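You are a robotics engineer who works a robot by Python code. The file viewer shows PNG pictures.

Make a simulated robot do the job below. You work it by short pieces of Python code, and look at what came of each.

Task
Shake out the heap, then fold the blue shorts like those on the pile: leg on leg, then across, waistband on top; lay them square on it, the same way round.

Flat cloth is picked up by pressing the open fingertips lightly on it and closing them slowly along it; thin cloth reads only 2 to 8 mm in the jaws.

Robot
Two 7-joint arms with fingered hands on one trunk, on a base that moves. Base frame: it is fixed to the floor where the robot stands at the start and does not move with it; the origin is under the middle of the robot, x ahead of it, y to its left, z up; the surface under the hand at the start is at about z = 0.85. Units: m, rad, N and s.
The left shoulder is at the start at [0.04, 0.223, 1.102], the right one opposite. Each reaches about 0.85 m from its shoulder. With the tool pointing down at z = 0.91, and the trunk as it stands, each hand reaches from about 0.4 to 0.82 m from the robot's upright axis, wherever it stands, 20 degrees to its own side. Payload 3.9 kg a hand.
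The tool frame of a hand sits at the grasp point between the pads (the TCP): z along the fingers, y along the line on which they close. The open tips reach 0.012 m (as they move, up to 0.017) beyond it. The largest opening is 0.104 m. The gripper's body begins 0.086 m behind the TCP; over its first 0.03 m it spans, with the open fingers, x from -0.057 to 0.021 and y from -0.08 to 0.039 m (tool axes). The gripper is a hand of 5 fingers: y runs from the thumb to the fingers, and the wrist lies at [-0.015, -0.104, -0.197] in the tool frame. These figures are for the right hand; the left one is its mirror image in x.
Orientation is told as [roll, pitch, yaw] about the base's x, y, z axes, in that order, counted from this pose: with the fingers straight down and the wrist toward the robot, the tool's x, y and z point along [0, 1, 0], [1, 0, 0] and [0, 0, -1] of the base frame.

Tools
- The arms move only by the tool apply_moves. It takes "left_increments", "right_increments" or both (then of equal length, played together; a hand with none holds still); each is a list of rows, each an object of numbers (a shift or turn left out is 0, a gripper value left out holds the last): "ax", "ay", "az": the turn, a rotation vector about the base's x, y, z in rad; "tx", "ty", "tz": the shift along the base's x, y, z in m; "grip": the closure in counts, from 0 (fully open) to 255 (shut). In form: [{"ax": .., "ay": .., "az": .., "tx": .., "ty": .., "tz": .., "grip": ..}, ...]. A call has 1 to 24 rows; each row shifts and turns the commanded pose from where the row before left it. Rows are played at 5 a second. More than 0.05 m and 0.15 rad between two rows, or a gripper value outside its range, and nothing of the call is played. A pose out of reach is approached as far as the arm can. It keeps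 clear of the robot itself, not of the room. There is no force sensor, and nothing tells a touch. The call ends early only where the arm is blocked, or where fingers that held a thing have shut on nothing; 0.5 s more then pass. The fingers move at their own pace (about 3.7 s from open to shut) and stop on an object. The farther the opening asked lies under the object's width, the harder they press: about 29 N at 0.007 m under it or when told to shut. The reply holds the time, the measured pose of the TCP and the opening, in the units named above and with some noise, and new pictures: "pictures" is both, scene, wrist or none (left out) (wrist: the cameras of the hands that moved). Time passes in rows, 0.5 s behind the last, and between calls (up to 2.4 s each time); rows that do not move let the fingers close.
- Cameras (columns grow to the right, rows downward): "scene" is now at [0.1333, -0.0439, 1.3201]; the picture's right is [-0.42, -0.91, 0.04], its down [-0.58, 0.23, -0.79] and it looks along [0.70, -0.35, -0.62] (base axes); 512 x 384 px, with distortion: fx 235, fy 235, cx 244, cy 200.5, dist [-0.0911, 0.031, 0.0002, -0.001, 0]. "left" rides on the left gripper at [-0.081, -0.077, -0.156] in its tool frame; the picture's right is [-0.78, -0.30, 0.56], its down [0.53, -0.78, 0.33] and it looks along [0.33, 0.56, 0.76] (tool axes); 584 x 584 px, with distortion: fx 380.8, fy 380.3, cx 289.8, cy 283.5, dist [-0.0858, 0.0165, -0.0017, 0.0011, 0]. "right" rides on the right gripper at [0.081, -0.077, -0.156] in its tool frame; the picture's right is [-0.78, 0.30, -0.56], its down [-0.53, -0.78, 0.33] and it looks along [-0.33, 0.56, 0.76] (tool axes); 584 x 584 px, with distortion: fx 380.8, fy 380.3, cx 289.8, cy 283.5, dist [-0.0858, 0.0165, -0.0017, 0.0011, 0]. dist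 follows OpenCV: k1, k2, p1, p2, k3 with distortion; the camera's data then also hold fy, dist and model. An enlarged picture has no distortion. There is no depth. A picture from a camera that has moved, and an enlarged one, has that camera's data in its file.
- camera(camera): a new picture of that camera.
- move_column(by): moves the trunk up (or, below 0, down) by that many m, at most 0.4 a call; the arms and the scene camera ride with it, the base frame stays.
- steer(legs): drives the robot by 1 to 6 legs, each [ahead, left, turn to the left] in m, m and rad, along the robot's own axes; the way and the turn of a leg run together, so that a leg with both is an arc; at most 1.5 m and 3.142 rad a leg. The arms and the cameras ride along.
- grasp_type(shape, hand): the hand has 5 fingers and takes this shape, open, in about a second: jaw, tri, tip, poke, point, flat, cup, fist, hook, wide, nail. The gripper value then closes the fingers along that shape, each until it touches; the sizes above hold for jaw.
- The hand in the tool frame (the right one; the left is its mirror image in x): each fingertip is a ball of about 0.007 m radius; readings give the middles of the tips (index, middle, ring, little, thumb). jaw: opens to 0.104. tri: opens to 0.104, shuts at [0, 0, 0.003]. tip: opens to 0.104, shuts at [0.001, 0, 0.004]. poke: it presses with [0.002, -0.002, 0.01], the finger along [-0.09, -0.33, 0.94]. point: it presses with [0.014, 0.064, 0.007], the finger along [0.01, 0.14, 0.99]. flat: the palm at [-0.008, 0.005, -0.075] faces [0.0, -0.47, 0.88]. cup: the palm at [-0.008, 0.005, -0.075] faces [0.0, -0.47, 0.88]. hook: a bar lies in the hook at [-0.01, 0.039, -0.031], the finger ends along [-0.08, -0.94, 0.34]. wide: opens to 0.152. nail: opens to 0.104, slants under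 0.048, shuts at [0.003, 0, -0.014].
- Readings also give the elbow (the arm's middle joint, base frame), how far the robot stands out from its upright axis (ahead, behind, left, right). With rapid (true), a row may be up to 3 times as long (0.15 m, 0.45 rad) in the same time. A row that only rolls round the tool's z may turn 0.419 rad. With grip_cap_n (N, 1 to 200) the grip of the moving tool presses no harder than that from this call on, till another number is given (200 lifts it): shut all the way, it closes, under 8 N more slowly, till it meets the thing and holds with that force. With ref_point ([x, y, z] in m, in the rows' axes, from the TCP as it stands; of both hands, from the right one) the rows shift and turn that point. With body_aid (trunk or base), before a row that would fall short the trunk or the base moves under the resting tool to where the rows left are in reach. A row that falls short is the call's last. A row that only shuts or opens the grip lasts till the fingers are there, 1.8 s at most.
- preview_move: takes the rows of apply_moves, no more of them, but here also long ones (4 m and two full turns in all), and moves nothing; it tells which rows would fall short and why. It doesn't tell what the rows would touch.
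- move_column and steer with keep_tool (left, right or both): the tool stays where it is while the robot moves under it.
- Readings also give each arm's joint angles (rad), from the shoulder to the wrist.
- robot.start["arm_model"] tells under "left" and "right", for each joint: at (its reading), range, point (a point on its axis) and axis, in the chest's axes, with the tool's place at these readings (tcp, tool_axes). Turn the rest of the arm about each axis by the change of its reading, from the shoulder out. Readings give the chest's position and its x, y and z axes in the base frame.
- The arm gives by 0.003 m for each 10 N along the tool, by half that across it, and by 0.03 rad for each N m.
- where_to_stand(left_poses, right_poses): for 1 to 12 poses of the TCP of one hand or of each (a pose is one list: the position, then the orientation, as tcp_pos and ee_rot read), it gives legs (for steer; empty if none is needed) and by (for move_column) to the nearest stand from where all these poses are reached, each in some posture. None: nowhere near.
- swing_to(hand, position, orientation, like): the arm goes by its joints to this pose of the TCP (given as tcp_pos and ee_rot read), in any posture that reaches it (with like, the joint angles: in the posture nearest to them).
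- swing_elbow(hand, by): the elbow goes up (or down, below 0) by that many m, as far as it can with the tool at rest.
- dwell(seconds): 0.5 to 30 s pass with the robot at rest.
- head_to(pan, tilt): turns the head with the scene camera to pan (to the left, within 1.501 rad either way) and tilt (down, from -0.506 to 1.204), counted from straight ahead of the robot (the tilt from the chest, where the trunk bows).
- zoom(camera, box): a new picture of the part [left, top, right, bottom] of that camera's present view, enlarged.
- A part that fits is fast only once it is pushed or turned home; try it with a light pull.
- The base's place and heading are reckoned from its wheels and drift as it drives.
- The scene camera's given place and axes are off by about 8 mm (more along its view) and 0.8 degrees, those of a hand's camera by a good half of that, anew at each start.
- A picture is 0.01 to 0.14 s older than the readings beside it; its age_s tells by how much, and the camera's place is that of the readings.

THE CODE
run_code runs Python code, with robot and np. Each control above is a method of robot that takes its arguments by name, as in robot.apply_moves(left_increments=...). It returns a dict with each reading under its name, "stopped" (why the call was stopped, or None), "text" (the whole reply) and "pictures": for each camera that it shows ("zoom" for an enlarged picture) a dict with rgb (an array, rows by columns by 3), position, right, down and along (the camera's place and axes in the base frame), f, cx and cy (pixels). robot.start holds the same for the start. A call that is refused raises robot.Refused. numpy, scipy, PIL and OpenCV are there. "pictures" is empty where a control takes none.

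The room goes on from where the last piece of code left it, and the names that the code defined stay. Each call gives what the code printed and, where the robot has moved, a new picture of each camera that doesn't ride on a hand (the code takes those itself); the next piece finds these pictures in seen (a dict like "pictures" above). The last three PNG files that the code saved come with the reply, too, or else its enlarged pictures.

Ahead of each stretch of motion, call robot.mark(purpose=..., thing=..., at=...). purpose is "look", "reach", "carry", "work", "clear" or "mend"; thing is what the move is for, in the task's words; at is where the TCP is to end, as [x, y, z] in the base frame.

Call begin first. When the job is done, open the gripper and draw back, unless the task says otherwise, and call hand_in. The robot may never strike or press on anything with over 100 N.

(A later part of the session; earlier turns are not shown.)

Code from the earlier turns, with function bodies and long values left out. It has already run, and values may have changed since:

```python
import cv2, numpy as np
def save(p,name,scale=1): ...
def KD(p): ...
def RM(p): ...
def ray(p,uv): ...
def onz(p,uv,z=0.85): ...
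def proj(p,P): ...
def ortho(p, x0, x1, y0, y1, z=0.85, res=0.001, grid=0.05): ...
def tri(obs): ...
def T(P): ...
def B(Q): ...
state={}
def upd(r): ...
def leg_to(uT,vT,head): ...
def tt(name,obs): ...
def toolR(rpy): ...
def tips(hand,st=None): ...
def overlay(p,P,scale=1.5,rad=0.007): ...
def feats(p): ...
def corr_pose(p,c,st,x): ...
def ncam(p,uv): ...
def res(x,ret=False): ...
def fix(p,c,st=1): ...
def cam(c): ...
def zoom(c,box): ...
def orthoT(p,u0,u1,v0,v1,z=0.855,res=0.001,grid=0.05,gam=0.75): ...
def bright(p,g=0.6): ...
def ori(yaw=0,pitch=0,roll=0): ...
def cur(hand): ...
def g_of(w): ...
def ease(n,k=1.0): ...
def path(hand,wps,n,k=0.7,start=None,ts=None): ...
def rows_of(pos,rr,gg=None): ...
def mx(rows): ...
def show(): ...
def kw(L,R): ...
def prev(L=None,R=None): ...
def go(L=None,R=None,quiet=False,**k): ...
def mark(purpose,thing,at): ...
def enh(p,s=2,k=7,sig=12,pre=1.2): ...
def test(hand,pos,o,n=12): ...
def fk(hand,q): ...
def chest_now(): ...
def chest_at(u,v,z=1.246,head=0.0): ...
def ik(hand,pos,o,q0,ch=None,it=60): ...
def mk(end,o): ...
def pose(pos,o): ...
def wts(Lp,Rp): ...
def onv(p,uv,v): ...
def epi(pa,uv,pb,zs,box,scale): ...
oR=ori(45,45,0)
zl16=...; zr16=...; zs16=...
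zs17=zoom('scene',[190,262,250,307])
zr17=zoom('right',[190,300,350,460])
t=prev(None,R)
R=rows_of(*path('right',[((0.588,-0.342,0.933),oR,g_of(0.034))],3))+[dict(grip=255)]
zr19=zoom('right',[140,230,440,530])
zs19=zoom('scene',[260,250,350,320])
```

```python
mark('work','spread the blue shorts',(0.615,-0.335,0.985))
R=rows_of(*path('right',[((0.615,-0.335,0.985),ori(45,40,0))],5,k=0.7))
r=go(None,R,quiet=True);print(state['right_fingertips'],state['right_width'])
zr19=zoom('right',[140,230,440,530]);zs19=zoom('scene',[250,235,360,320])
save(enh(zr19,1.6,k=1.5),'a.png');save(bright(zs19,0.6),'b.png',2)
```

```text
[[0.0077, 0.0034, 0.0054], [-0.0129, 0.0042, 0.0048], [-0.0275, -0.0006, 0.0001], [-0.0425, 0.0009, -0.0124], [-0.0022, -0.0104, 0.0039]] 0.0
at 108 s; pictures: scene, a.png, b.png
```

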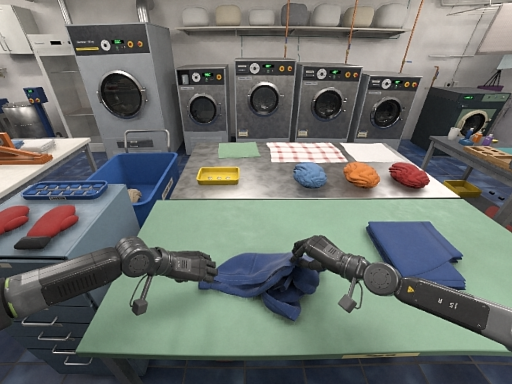

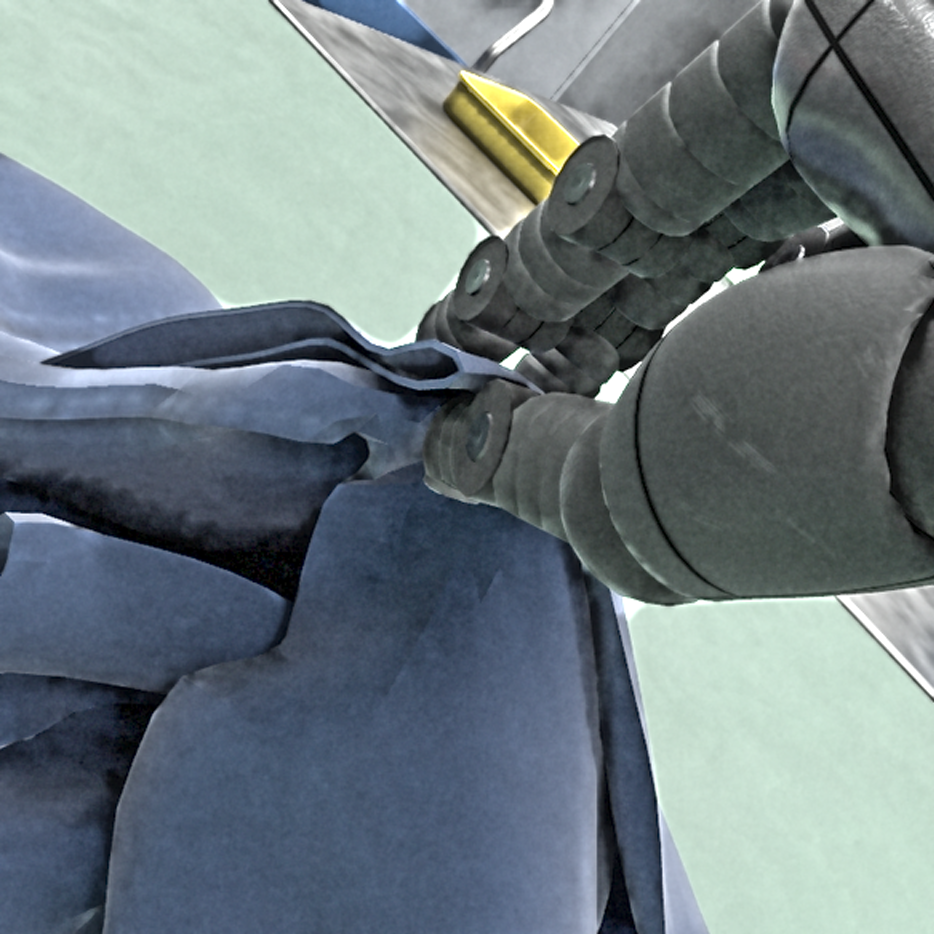

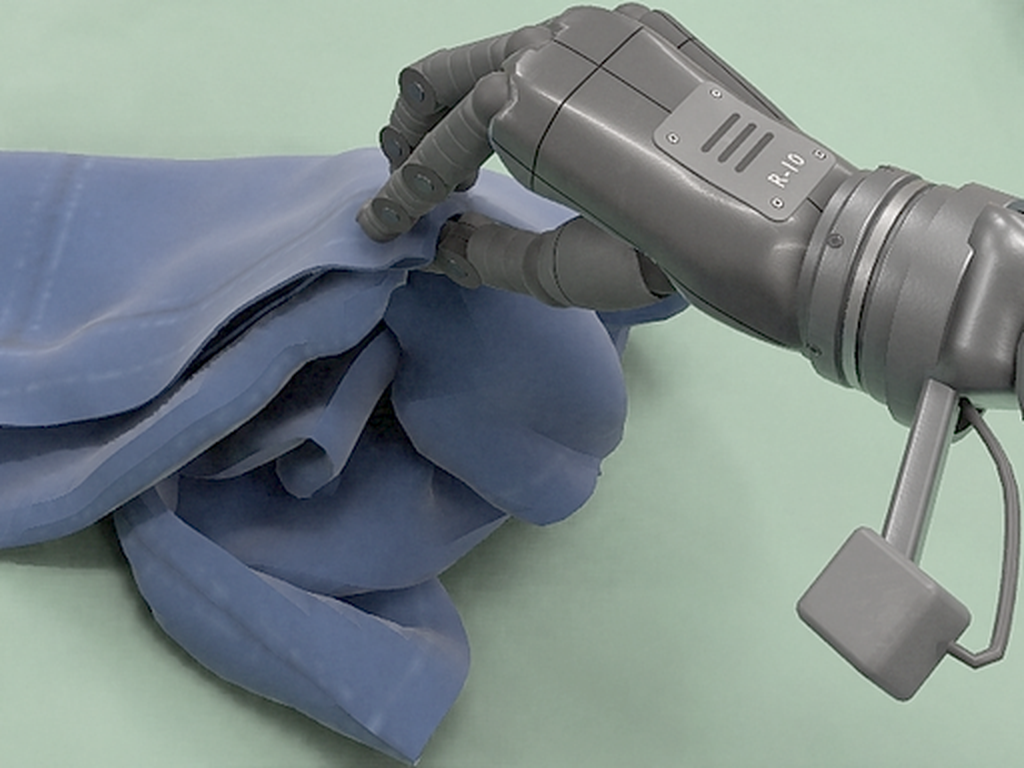

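```python
zl20=zoom('left',[260,250,460,450]);zs20=zoom('scene',[190,262,250,307])
save(enh(zl20,1.6,k=1.5),'a.png');save(enh(zs20,2,k=1.5),'b.png')
print(state['left_fingertips'])
```

```text
[[-0.006, 0.0317, 0.004], [0.0115, 0.0331, 0.0042], [0.0268, 0.0327, 0.0002], [0.0417, 0.034, -0.0117], [-0.0003, -0.0326, 0.0017]]
at 108 s; pictures: a.png, b.png
```

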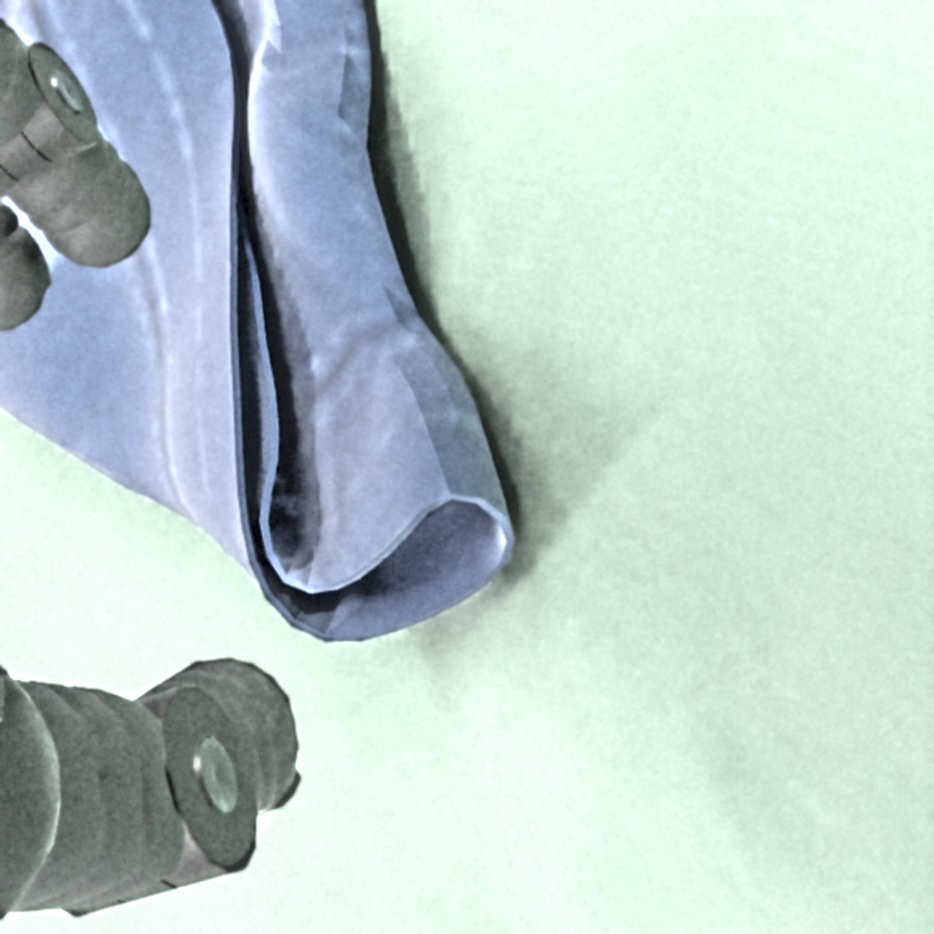

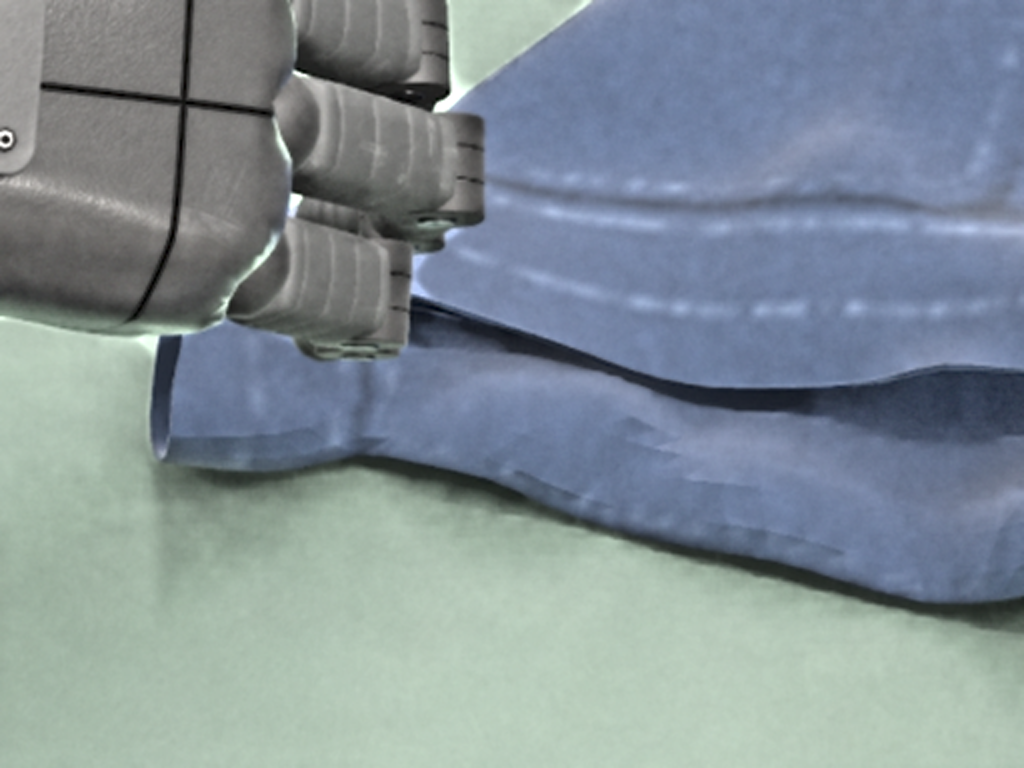

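```python
tt('B top',[(zl20,(447,499),1.6),(zs20,(170,437),2)])
tt('B tip',[(zl20,(512,535),1.6),(zs20,(163,460),2)])
tt('B band',[(zl20,(412,335),1.6),(zs20,(360,440),2)])
def curve3d(pa,uv,pb,poly,zr=(0.85,0.95)):
    zs_=np.linspace(*zr,400);P=np.array([onz(pa,[uv],z)[0] for z in zs_]);q=proj(pb,P)
    poly=np.array(poly,float);D=np.concatenate([np.linspace(poly[i],poly[i+1],60) for i in range(len(poly)-1)])
    d=np.linalg.norm(q[:,None]-D[None],axis=2).min(1);i=d.argmin();return T(P[i]),round(d[i],1)
edge=np.array([(236,100),(233,250),(236,400),(246,540),(262,590)])/1.6
for uv in [(415,295),(500,320),(600,362),(700,386)]:
    print(curve3d(zs20,np.array(uv)/2,zl20,np.vstack([[(210/1.6,0)],edge])))
for uv in [(310,592),(330,640),(380,560)]: print(T(onz(zl20,[np.array(uv)/1.6],0.856)))
```

```text
B top [ 0.6056 -0.0571  0.8698] [0.0005 0.0005]
B tip [ 0.6106 -0.0534  0.856 ] [0.0006 0.0006]
B band [ 0.6167 -0.0891  0.8531] [0.0002 0.0002]
(array([ 0.6342, -0.099 ,  0.8723]), np.float64(0.5))
(array([ 0.6319, -0.115 ,  0.868 ]), np.float64(0.3))
(array([ 0.6258, -0.1341,  0.8638]), np.float64(0.5))
(array([ 0.621 , -0.1531,  0.8633]), np.float64(0.2))
[[ 0.658  -0.0663  0.856 ]]
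[[ 0.6573 -0.0579  0.856 ]]
[[ 0.6392 -0.0629  0.856 ]]
at 108 s; pictures: none, as the robot has not moved
```

```python
oL=ori(-90,6,36)
L=rows_of(*path('left',[((0.603,-0.069,0.885),oL),((0.620,-0.070,0.8635),oL)],7,k=0.8))
t=prev(L)
if 'every row' in t:
    mark('reach','left waistband corner of the blue shorts',(0.620,-0.070,0.8635))
    r=go(L);print(state['left_fingertips']);print(T(tips('left')))
    zl21=zoom('left',[200,220,440,460]);zs21=zoom('scene',[180,255,250,307])
    save(enh(zl21,1.6,k=1.5),'a.png');save(enh(zs21,2,k=1.5),'b.png')
```

```text
every row is in reach [(np.float64(0.0133), np.float64(0.053))]
left [ 0.6195 -0.0701  0.8652] yaw -90.0 pitch 5.8 roll 36.0 w 0.0507 q [0.993, 0.778, -1.428, 1.539, 1.56, -0.375, -1.279] elb [0.2977 0.2409 1.114 ]
right [ 0.6147 -0.335   0.9856] yaw 45.4 pitch 40.0 roll -0.2 w 0.0 q [1.002, 1.007, -1.386, 1.778, -1.18, -0.007, 2.388] elb [ 0.2604 -0.6879  1.147 ]
base [ 0.0793 -0.1994] 0.012 chest [ 0.0539 -0.2004  1.2472] [-0.362, 0.029] stopped None t 109.9
[[-0.006, 0.0317, 0.004], [0.0115, 0.0331, 0.0042], [0.0268, 0.0327, 0.0002], [0.0417, 0.034, -0.0117], [0.0013, -0.0335, 0.0032]]
[[ 0.617  -0.1023  0.8617]
 [ 0.6313 -0.1027  0.8719]
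 [ 0.6413 -0.101   0.884 ]
 [ 0.6464 -0.1005  0.9024]
 [ 0.6224 -0.0369  0.86  ]]
at 110 s; pictures: scene, a.png, b.png
```

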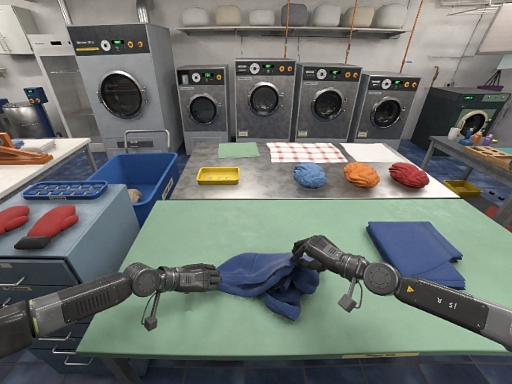

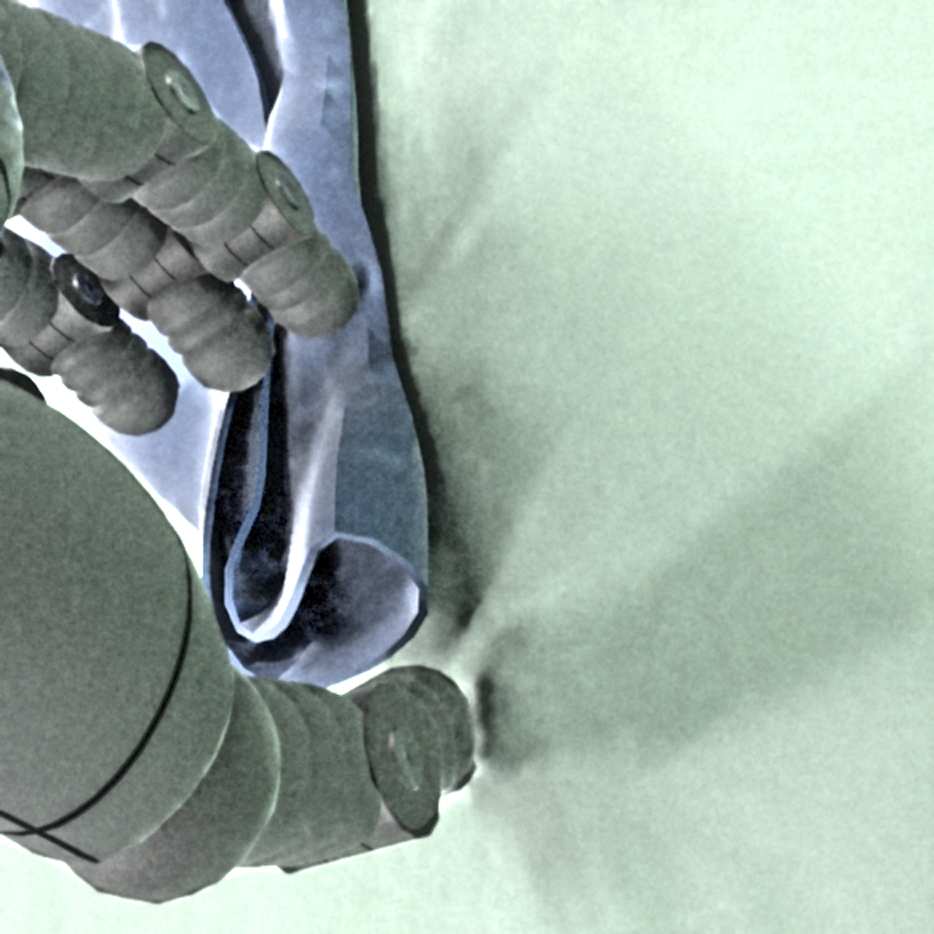

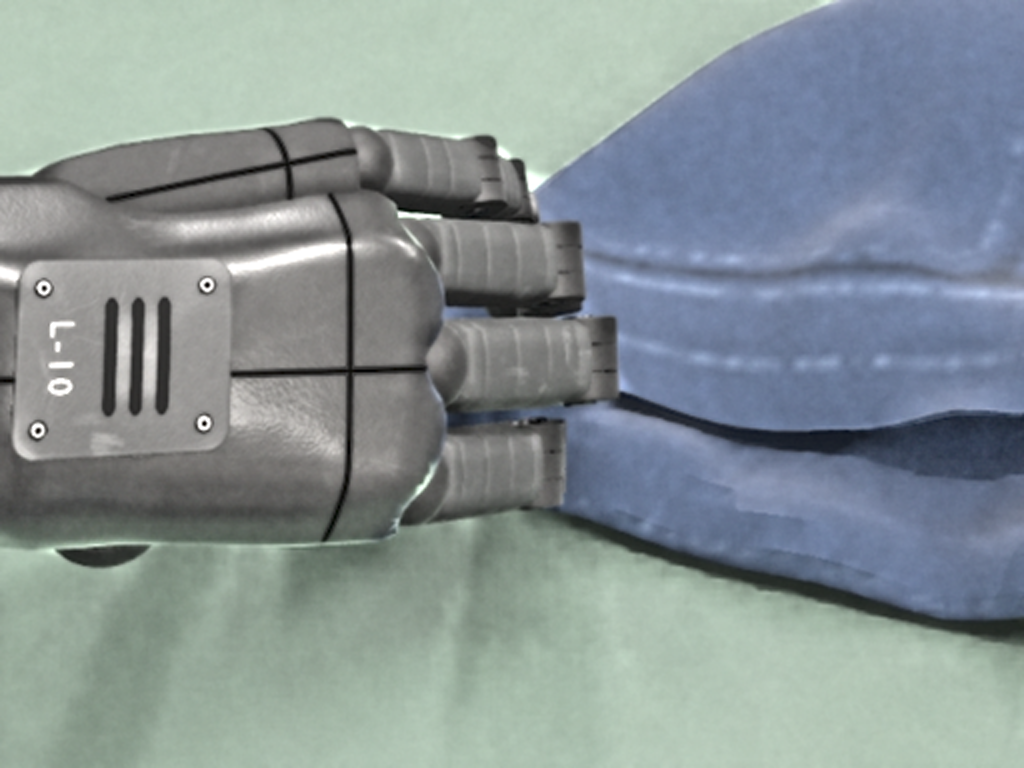

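```python
L=[dict(grip=200),dict(grip=255)]
r=go(L);print(state['left_fingertips'])
zl22=zoom('left',[200,220,440,460])
save(enh(zl22,1.6,k=1.5),'a.png')
```

```text
left [ 0.62   -0.0703  0.8641] yaw -90.1 pitch 6.0 roll 35.9 w 0.0138 q [0.99, 0.778, -1.426, 1.536, 1.573, -0.375, -1.293] elb [0.2968 0.2405 1.113 ]
right [ 0.6154 -0.3352  0.9852] yaw 45.4 pitch 40.0 roll -0.2 w 0.0 q [0.998, 1.005, -1.381, 1.777, -1.182, -0.005, 2.386] elb [ 0.2604 -0.6879  1.146 ]
base [ 0.0793 -0.1994] 0.012 chest [ 0.0544 -0.2004  1.2472] [-0.362, 0.029] stopped None t 111.7
[[-0.0061, 0.0121, 0.0036], [0.011, 0.0119, 0.0032], [0.0267, 0.0107, 0.0006], [0.0432, 0.0134, -0.0116], [-0.0001, -0.0041, -0.0007]]
at 112 s; pictures: scene, a.png
```

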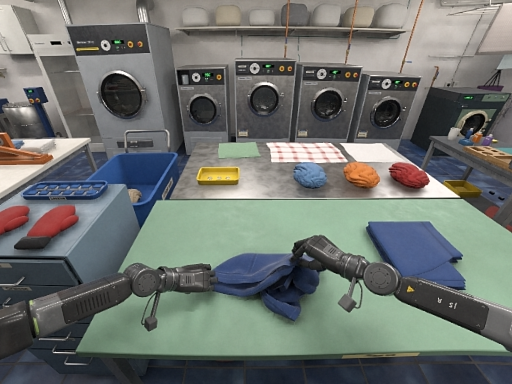

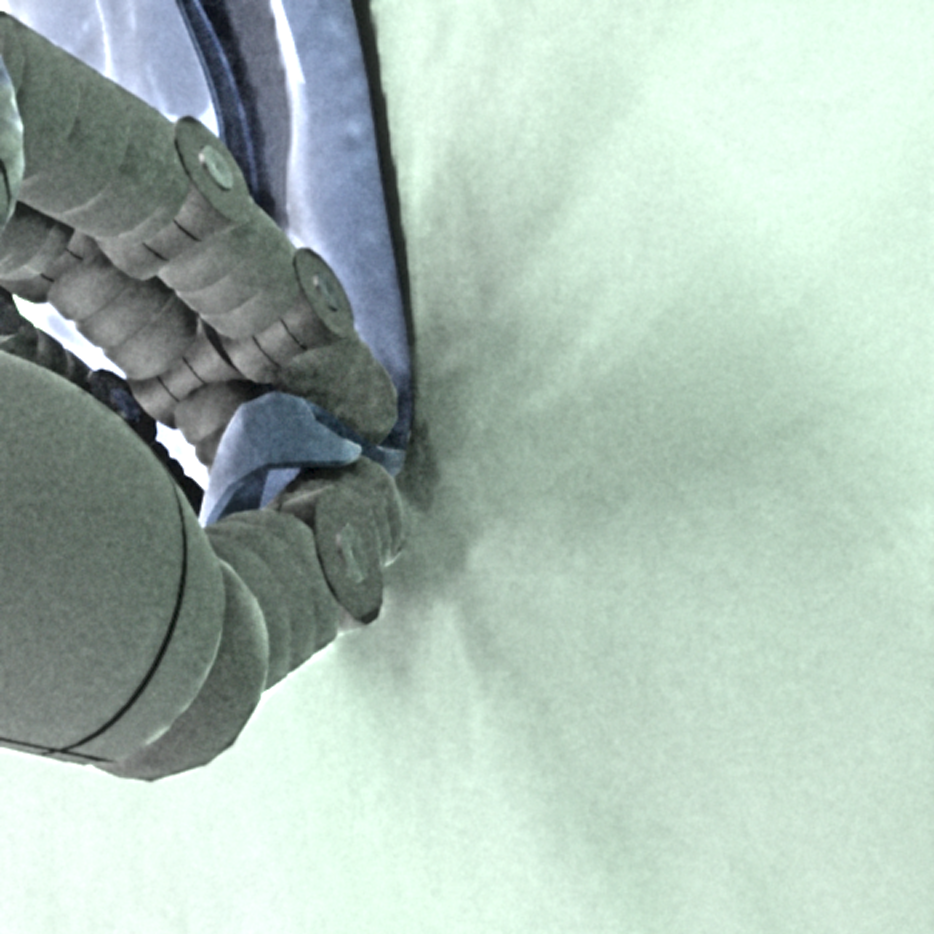

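```python
L=rows_of(*path('left',[((0.61,-0.075,0.96),ori(-92,5,34)),((0.55,-0.075,1.2),ori(-100,5,30))],16,k=0.7))
R=rows_of(*path('right',[((0.63,-0.335,1.04),ori(42,28,12)),((0.675,-0.335,1.2),ori(28,8,42))],16,k=0.7))
t=prev(L,R)
if 'every row' in t:
    mark('work','shake out the blue shorts',(0.675,-0.335,1.2))
    r=go(L,R);print(state['left_fingertips'],state['right_fingertips'])
    save(bright(zoom('scene',[130,130,400,340]),0.55),'a.png',2);save(bright(cam('right'),0.65),'b.png',1.5);save(bright(cam('left'),0.8),'c.png',1.5)
```

```text
every row is in reach [(np.float64(0.0299), np.float64(0.02)), (np.float64(0.0201), np.float64(0.077))]
left [ 0.5505 -0.0742  1.1996] yaw -100.2 pitch 4.5 roll 30.0 w 0.0036 q [1.595, 0.915, -1.199, 1.843, 1.911, -1.093, -0.977] elb [0.3033 0.2737 1.259 ]
right [ 0.675  -0.3347  1.2   ] yaw 28.0 pitch 8.1 roll 41.7 w 0.0 q [1.798, 0.731, -1.728, 1.157, -0.606, 0.911, 3.012] elb [ 0.3478 -0.6249  1.302 ]
base [ 0.0793 -0.1994] 0.012 chest [ 0.0555 -0.2     1.2474] [-0.362, 0.029] stopped None t 115.5
[[-0.0064, 0.0117, 0.0047], [0.0125, 0.0097, 0.004], [0.0282, 0.003, 0.0015], [0.042, 0.0052, -0.0128], [-0.002, -0.003, 0.0009]] [[0.0075, 0.0031, 0.0043], [-0.0129, 0.0042, 0.0048], [-0.0275, -0.0006, 0.0001], [-0.0425, 0.0009, -0.0124], [-0.0022, -0.0104, 0.0039]]
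at 117 s; pictures: scene, a.png, b.png, c.png
```

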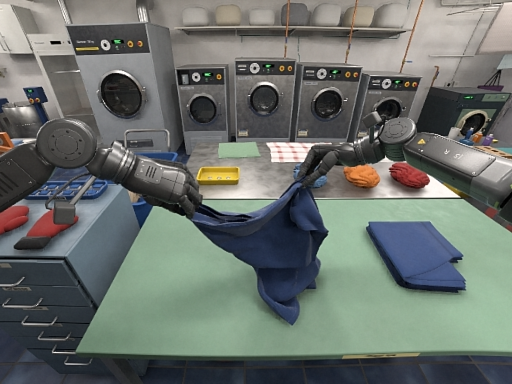

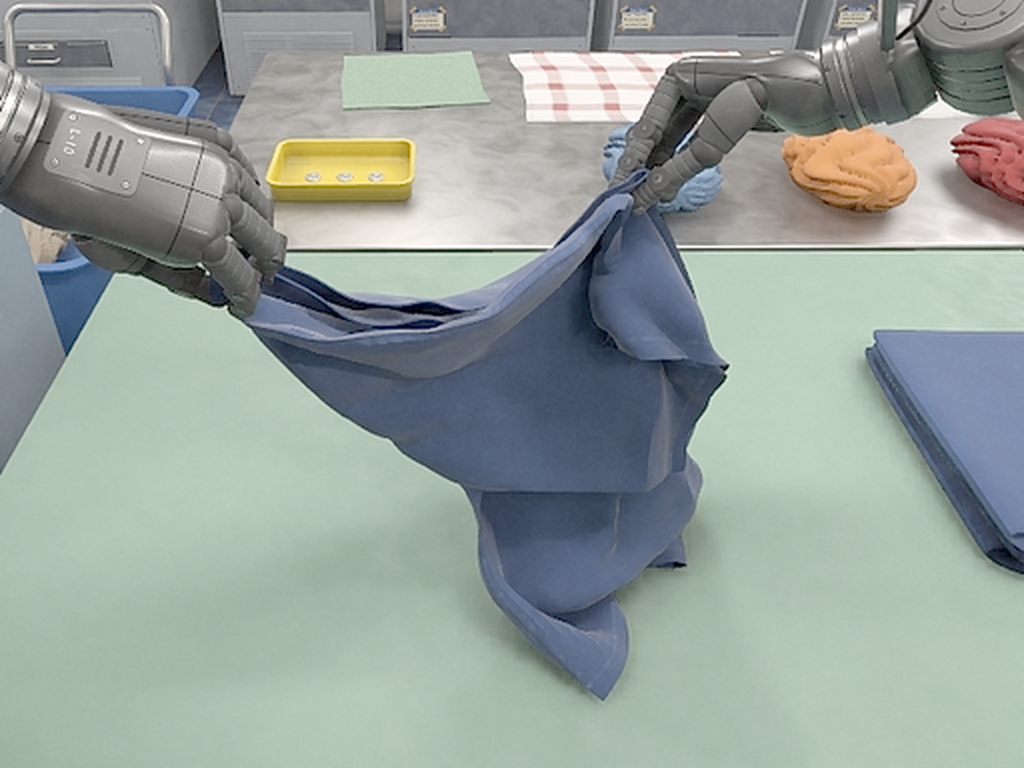

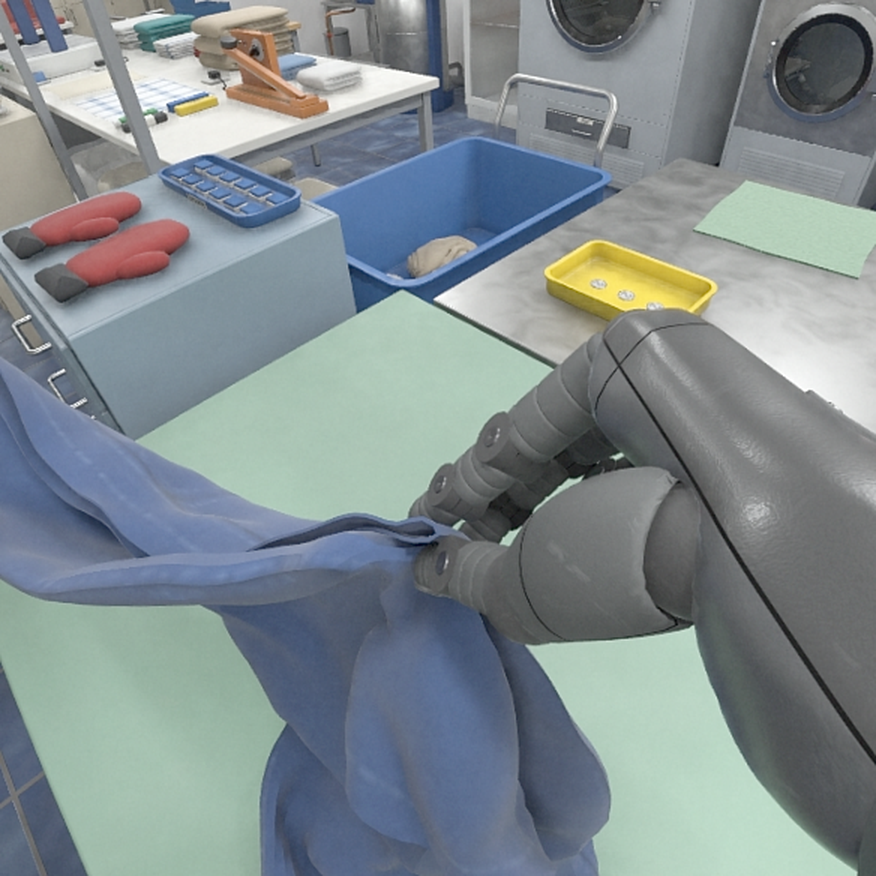

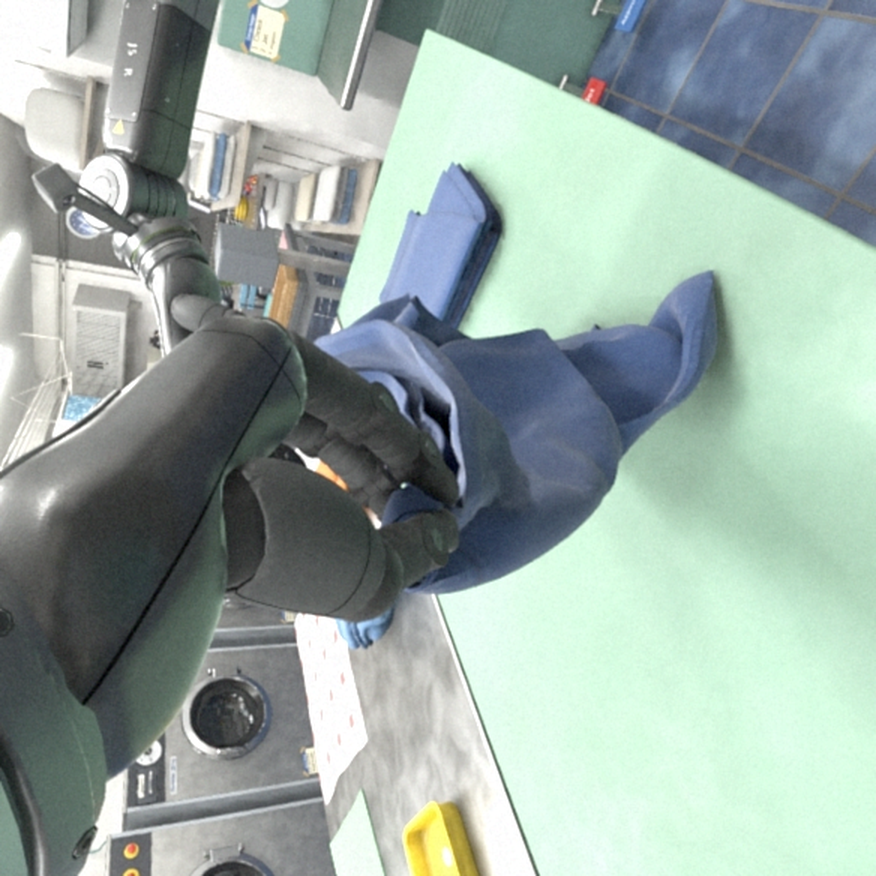

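```python
R=rows_of(*path('right',[((0.688,-0.374,1.2),ori(24,8,42))],8,k=0.3))
t=prev(None,R)
if 'every row' in t:
    mark('mend','leg nipped with the waistband corner of the blue shorts',(0.688,-0.374,1.2))
    r=go(None,R,grip_cap_n=5);print(state['left_fingertips'],state['right_fingertips'])
    save(bright(zoom('scene',[130,130,400,340]),0.55),'a.png',2);save(bright(zoom('right',[100,220,420,540]),0.65),'b.png',1.5)
```

```text
every row is in reach [(np.float64(0.006), np.float64(0.01))]
left [ 0.5504 -0.075   1.1991] yaw -100.2 pitch 4.5 roll 30.0 w 0.0033 q [1.593, 0.915, -1.199, 1.845, 1.909, -1.089, -0.976] elb [0.3033 0.2737 1.259 ]
right [ 0.6877 -0.3739  1.1993] yaw 24.0 pitch 7.8 roll 42.2 w 0.0 q [1.792, 0.77, -1.726, 1.103, -0.604, 0.934, 3.004] elb [ 0.34   -0.6347  1.299 ]
base [ 0.0793 -0.1994] 0.012 chest [ 0.0558 -0.2002  1.2474] [-0.362, 0.029] stopped None t 118.7
[[-0.0064, 0.0117, 0.0047], [0.0109, 0.0085, 0.0039], [0.0282, 0.003, 0.0015], [0.042, 0.0052, -0.0128], [-0.002, -0.003, 0.0009]] [[0.006, 0.0016, 0.0039], [-0.0105, 0.0046, 0.0053], [-0.0275, -0.0006, 0.0001], [-0.0425, 0.0009, -0.0124], [-0.0028, -0.0123, 0.0057]]
at 119 s; pictures: scene, a.png, b.png
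```

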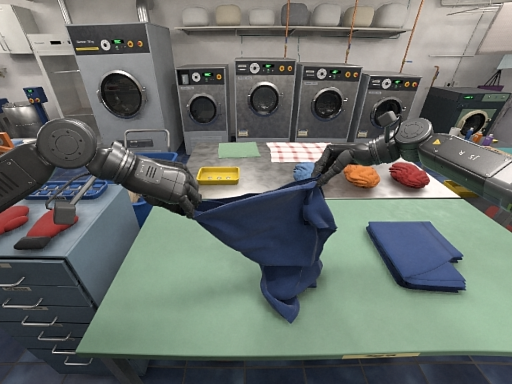

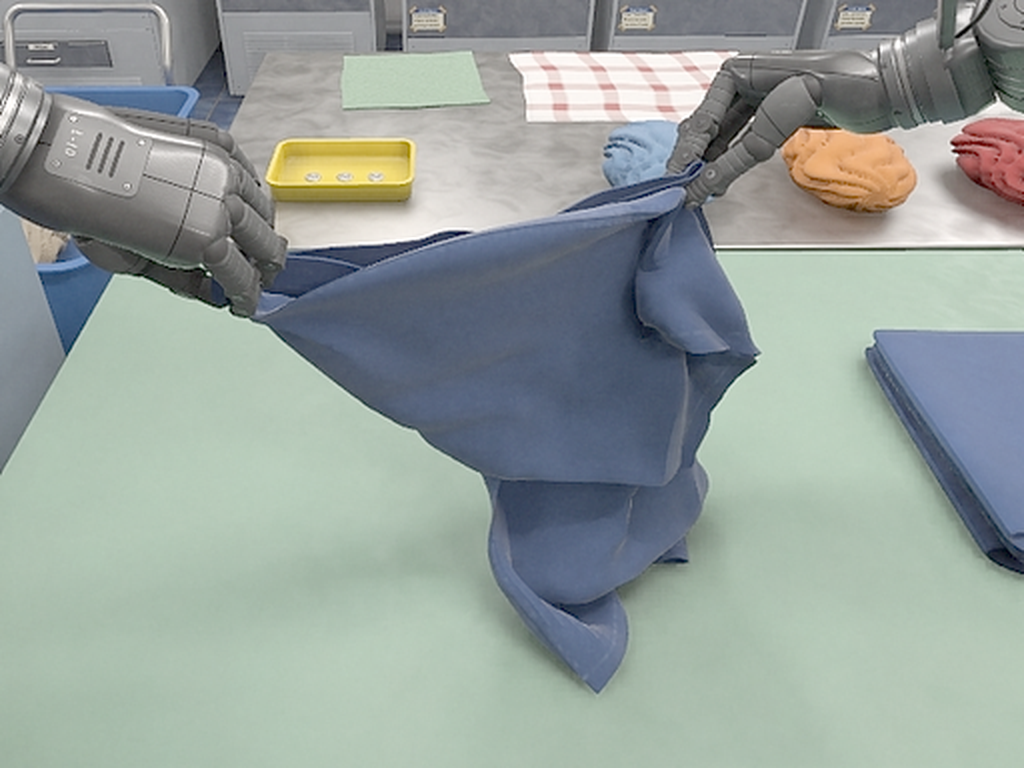

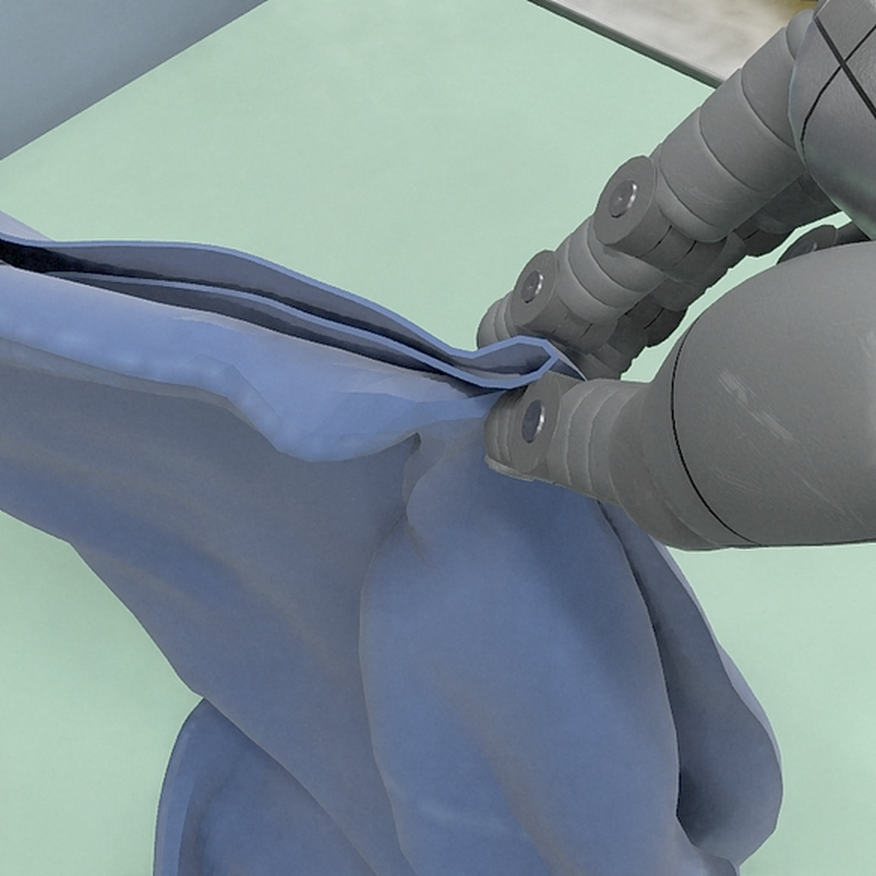

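```python
R=rows_of(*path('right',[((0.694,-0.388,1.2),ori(23,8,42))],4,k=0.0))
r=go(None,R);print(state['left_fingertips'],state['right_fingertips'])
save(bright(zoom('scene',[130,130,400,340]),0.55),'a.png',2);save(bright(zoom('right',[100,220,420,540]),0.65),'b.png',1.5);save(bright(zoom('left',[200,220,440,460]),0.8),'c.png',1.4)
```

```text
left [ 0.5508 -0.076   1.1994] yaw -100.3 pitch 4.7 roll 30.1 w 0.0 q [1.593, 0.913, -1.199, 1.845, 1.909, -1.086, -0.977] elb [0.3037 0.2728 1.259 ]
right [ 0.6934 -0.3861  1.199 ] yaw 23.3 pitch 8.0 roll 42.2 w 0.0 q [1.784, 0.77, -1.719, 1.063, -0.597, 0.955, 2.981] elb [ 0.3409 -0.6343  1.297 ]
base [ 0.0793 -0.1994] 0.012 chest [ 0.0558 -0.2002  1.2474] [-0.362, 0.029] stopped None t 122.1
[[-0.007, 0.0129, 0.0056], [0.0093, 0.0034, 0.0029], [0.0279, 0.0018, 0.0009], [0.0414, 0.0029, -0.0119], [-0.0054, -0.0008, 0.0013]] [[0.006, 0.0016, 0.0039], [-0.0105, 0.0046, 0.0053], [-0.0275, -0.0006, 0.0001], [-0.0425, 0.0009, -0.0124], [-0.0028, -0.0123, 0.0057]]
at 123 s; pictures: scene, a.png, b.png, c.png
```

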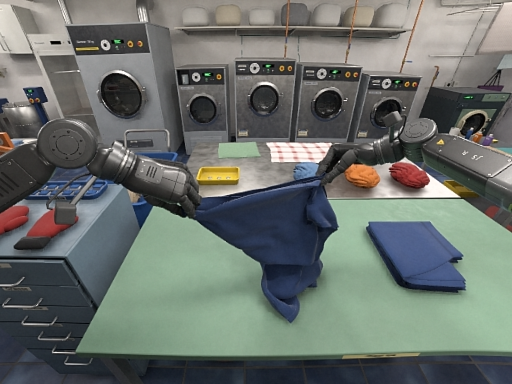

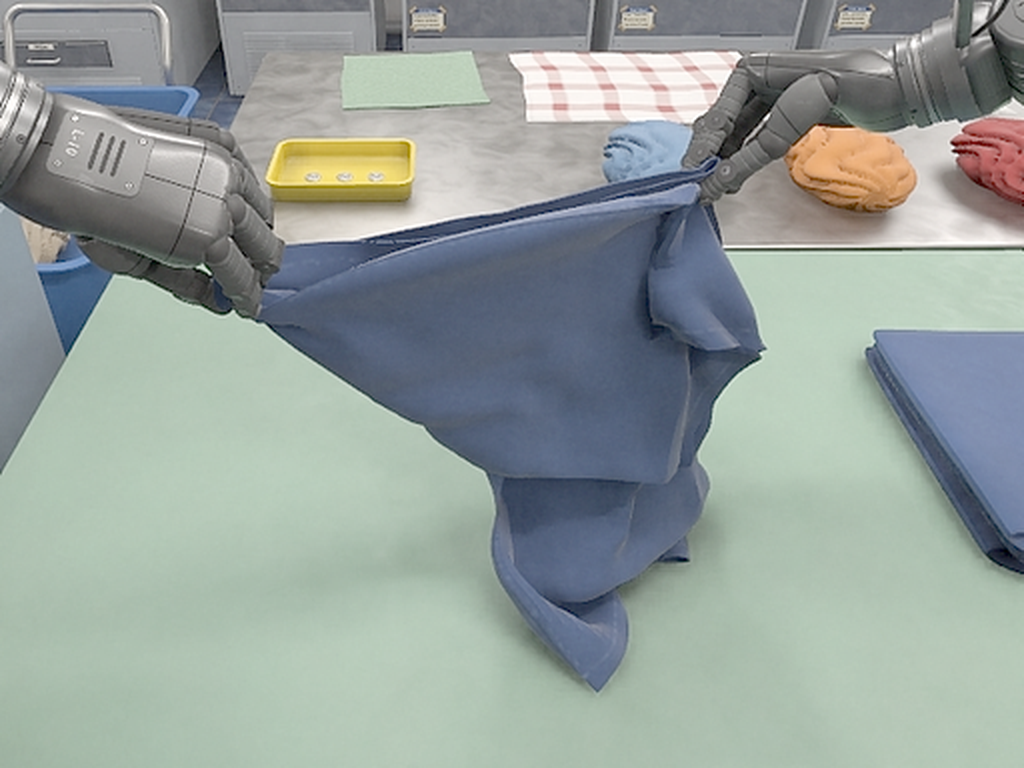

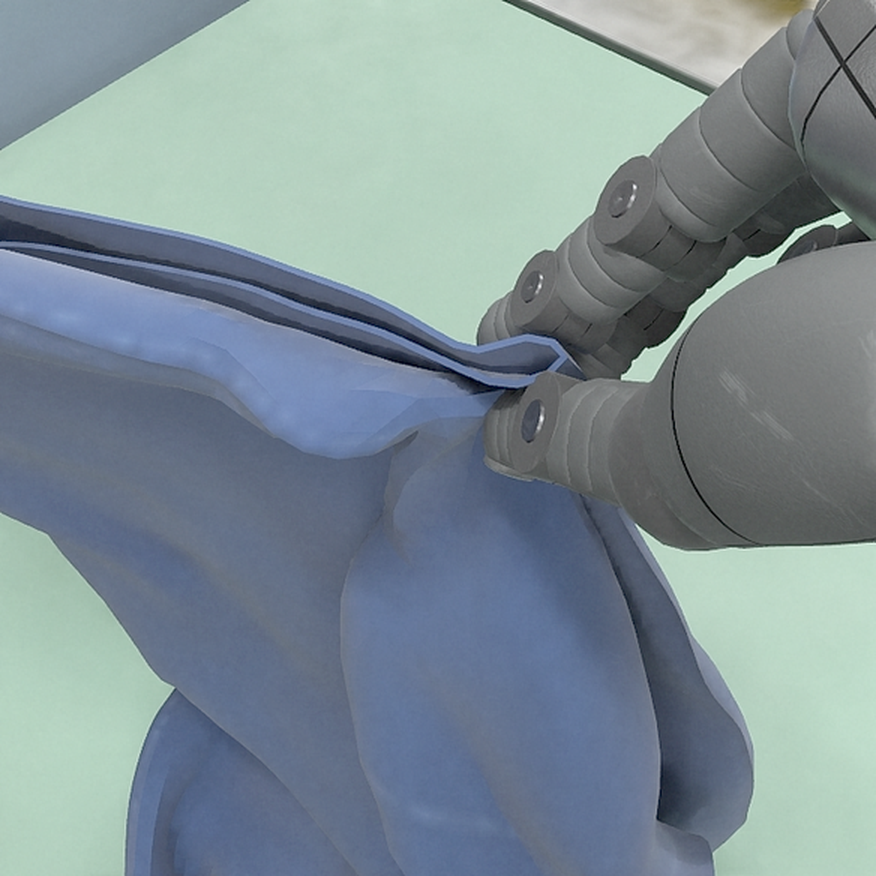

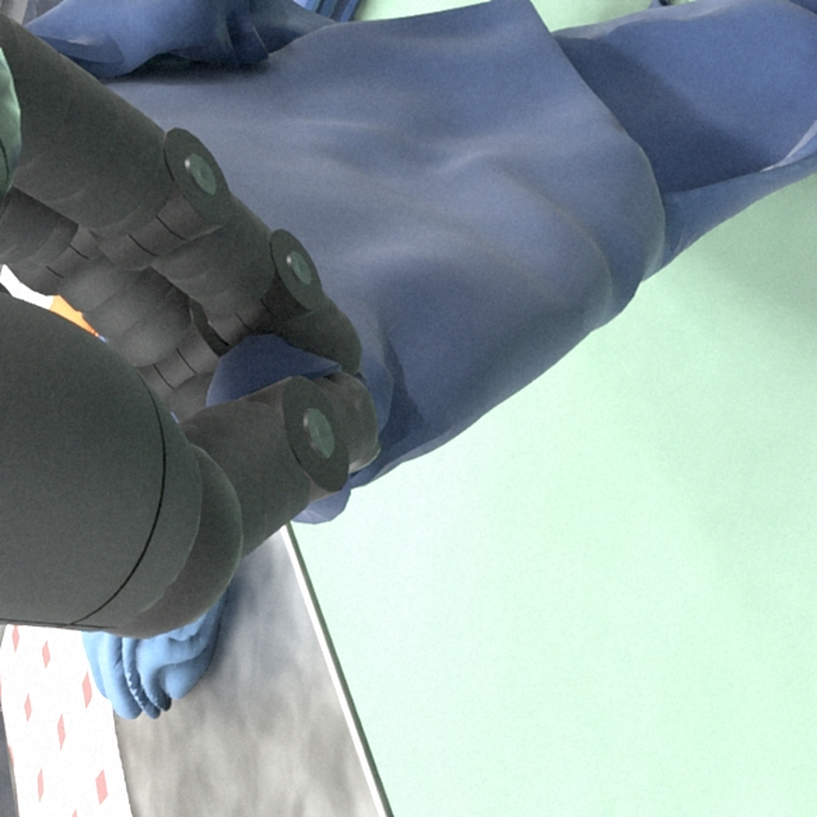

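```python
L=rows_of(*path('left',[((0.555,-0.11,1.33),ori(-68,8,28)),((0.58,-0.17,1.50),ori(-35,15,25))],18,k=0.7))
R=rows_of(*path('right',[((0.63,-0.325,1.2),ori(-5,4,60)),((0.565,-0.255,1.195),ori(-35,0,78))],18,k=0.7))
t=prev(L,R)
if 'every row' in t:
    mark('mend','waistband corner of the blue shorts',(0.565,-0.255,1.195))
    r=go(L,R);print(state['left_fingertips'],state['right_fingertips'])
    save(bright(zoom('scene',[150,0,400,330]),0.55),'a.png',2);save(bright(cam('right'),0.65),'b.png',1.5)
```

```text
every row is in reach [(np.float64(0.0253), np.float64(0.089)), (np.float64(0.0142), np.float64(0.09))]
left [ 0.5803 -0.1695  1.4993] yaw -34.8 pitch 15.1 roll 24.9 w 0.0 q [2.353, 0.25, -1.361, 1.196, 1.428, -1.503, 0.3] elb [0.3174 0.0864 1.477 ]
right [ 0.5659 -0.2581  1.1972] yaw -35.1 pitch -0.1 roll 77.9 w 0.0 q [1.566, 0.864, -1.655, 2.354, 0.087, -1.194, 3.012] elb [ 0.3247 -0.6575  1.244 ]
base [ 0.0793 -0.1994] 0.012 chest [ 0.055  -0.2009  1.2479] [-0.362, 0.029] stopped None t 126.8
[[-0.0059, 0.0125, 0.0063], [0.0113, 0.003, 0.0034], [0.0281, 0.0009, 0.0015], [0.0429, 0.0025, -0.0127], [-0.0049, -0.0019, 0.0008]] [[0.006, 0.0016, 0.0039], [-0.0118, 0.0052, 0.0045], [-0.0275, -0.0006, 0.0001], [-0.0425, 0.0009, -0.0124], [-0.004, -0.0115, 0.0048]]
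at 127 s; pictures: scene, a.png, b.png
```

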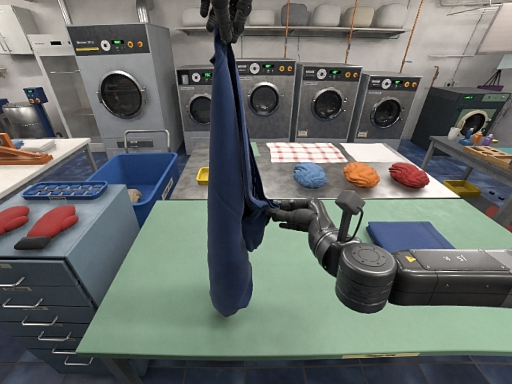

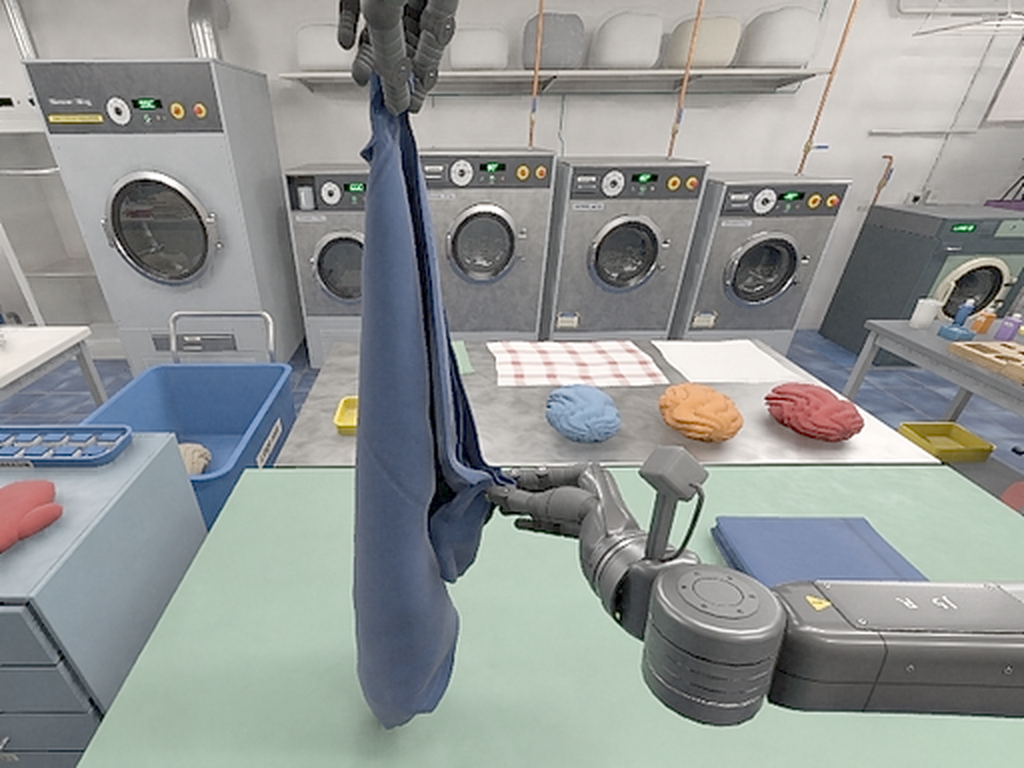

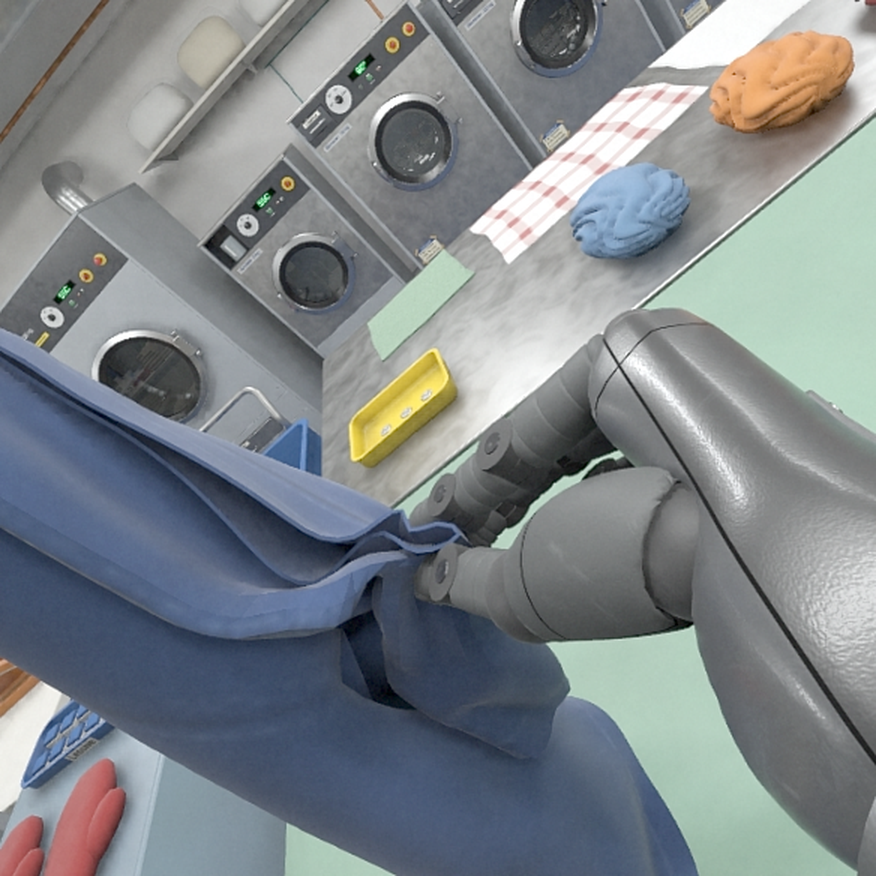

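```python
R=rows_of(*path('right',[((0.572,-0.243,1.18),ori(-35,0,78))],2))+[dict(grip=int(g_of(0.035)))]+[dict(),dict(),dict()]
r=go(None,R,grip_cap_n=200);print(state['right_fingertips'])
zs23=zoom('scene',[190,140,350,260]);zr23=zoom('right',[60,200,420,560])
save(bright(zs23,0.5),'a.png',2);save(enh(zr23,1.6,k=1.5),'b.png')
```

```text
left [ 0.5798 -0.1693  1.4993] yaw -34.9 pitch 15.1 roll 24.9 w 0.0 q [2.353, 0.25, -1.361, 1.197, 1.428, -1.503, 0.3] elb [0.317  0.0873 1.477 ]
right [ 0.5722 -0.2426  1.1798] yaw -35.1 pitch -0.1 roll 77.9 w 0.0366 q [1.494, 0.803, -1.639, 2.311, 0.031, -1.216, 3.011] elb [ 0.3377 -0.6422  1.227 ]
base [ 0.0793 -0.1994] 0.012 chest [ 0.055  -0.2009  1.2474] [-0.362, 0.029] stopped None t 131.7
[[0.0064, 0.0253, 0.0042], [-0.011, 0.0248, 0.0044], [-0.0272, 0.0252, 0.0002], [-0.0434, 0.0275, -0.0117], [0.0003, -0.027, 0.0029]]
at 132 s; pictures: scene, a.png, b.png
```

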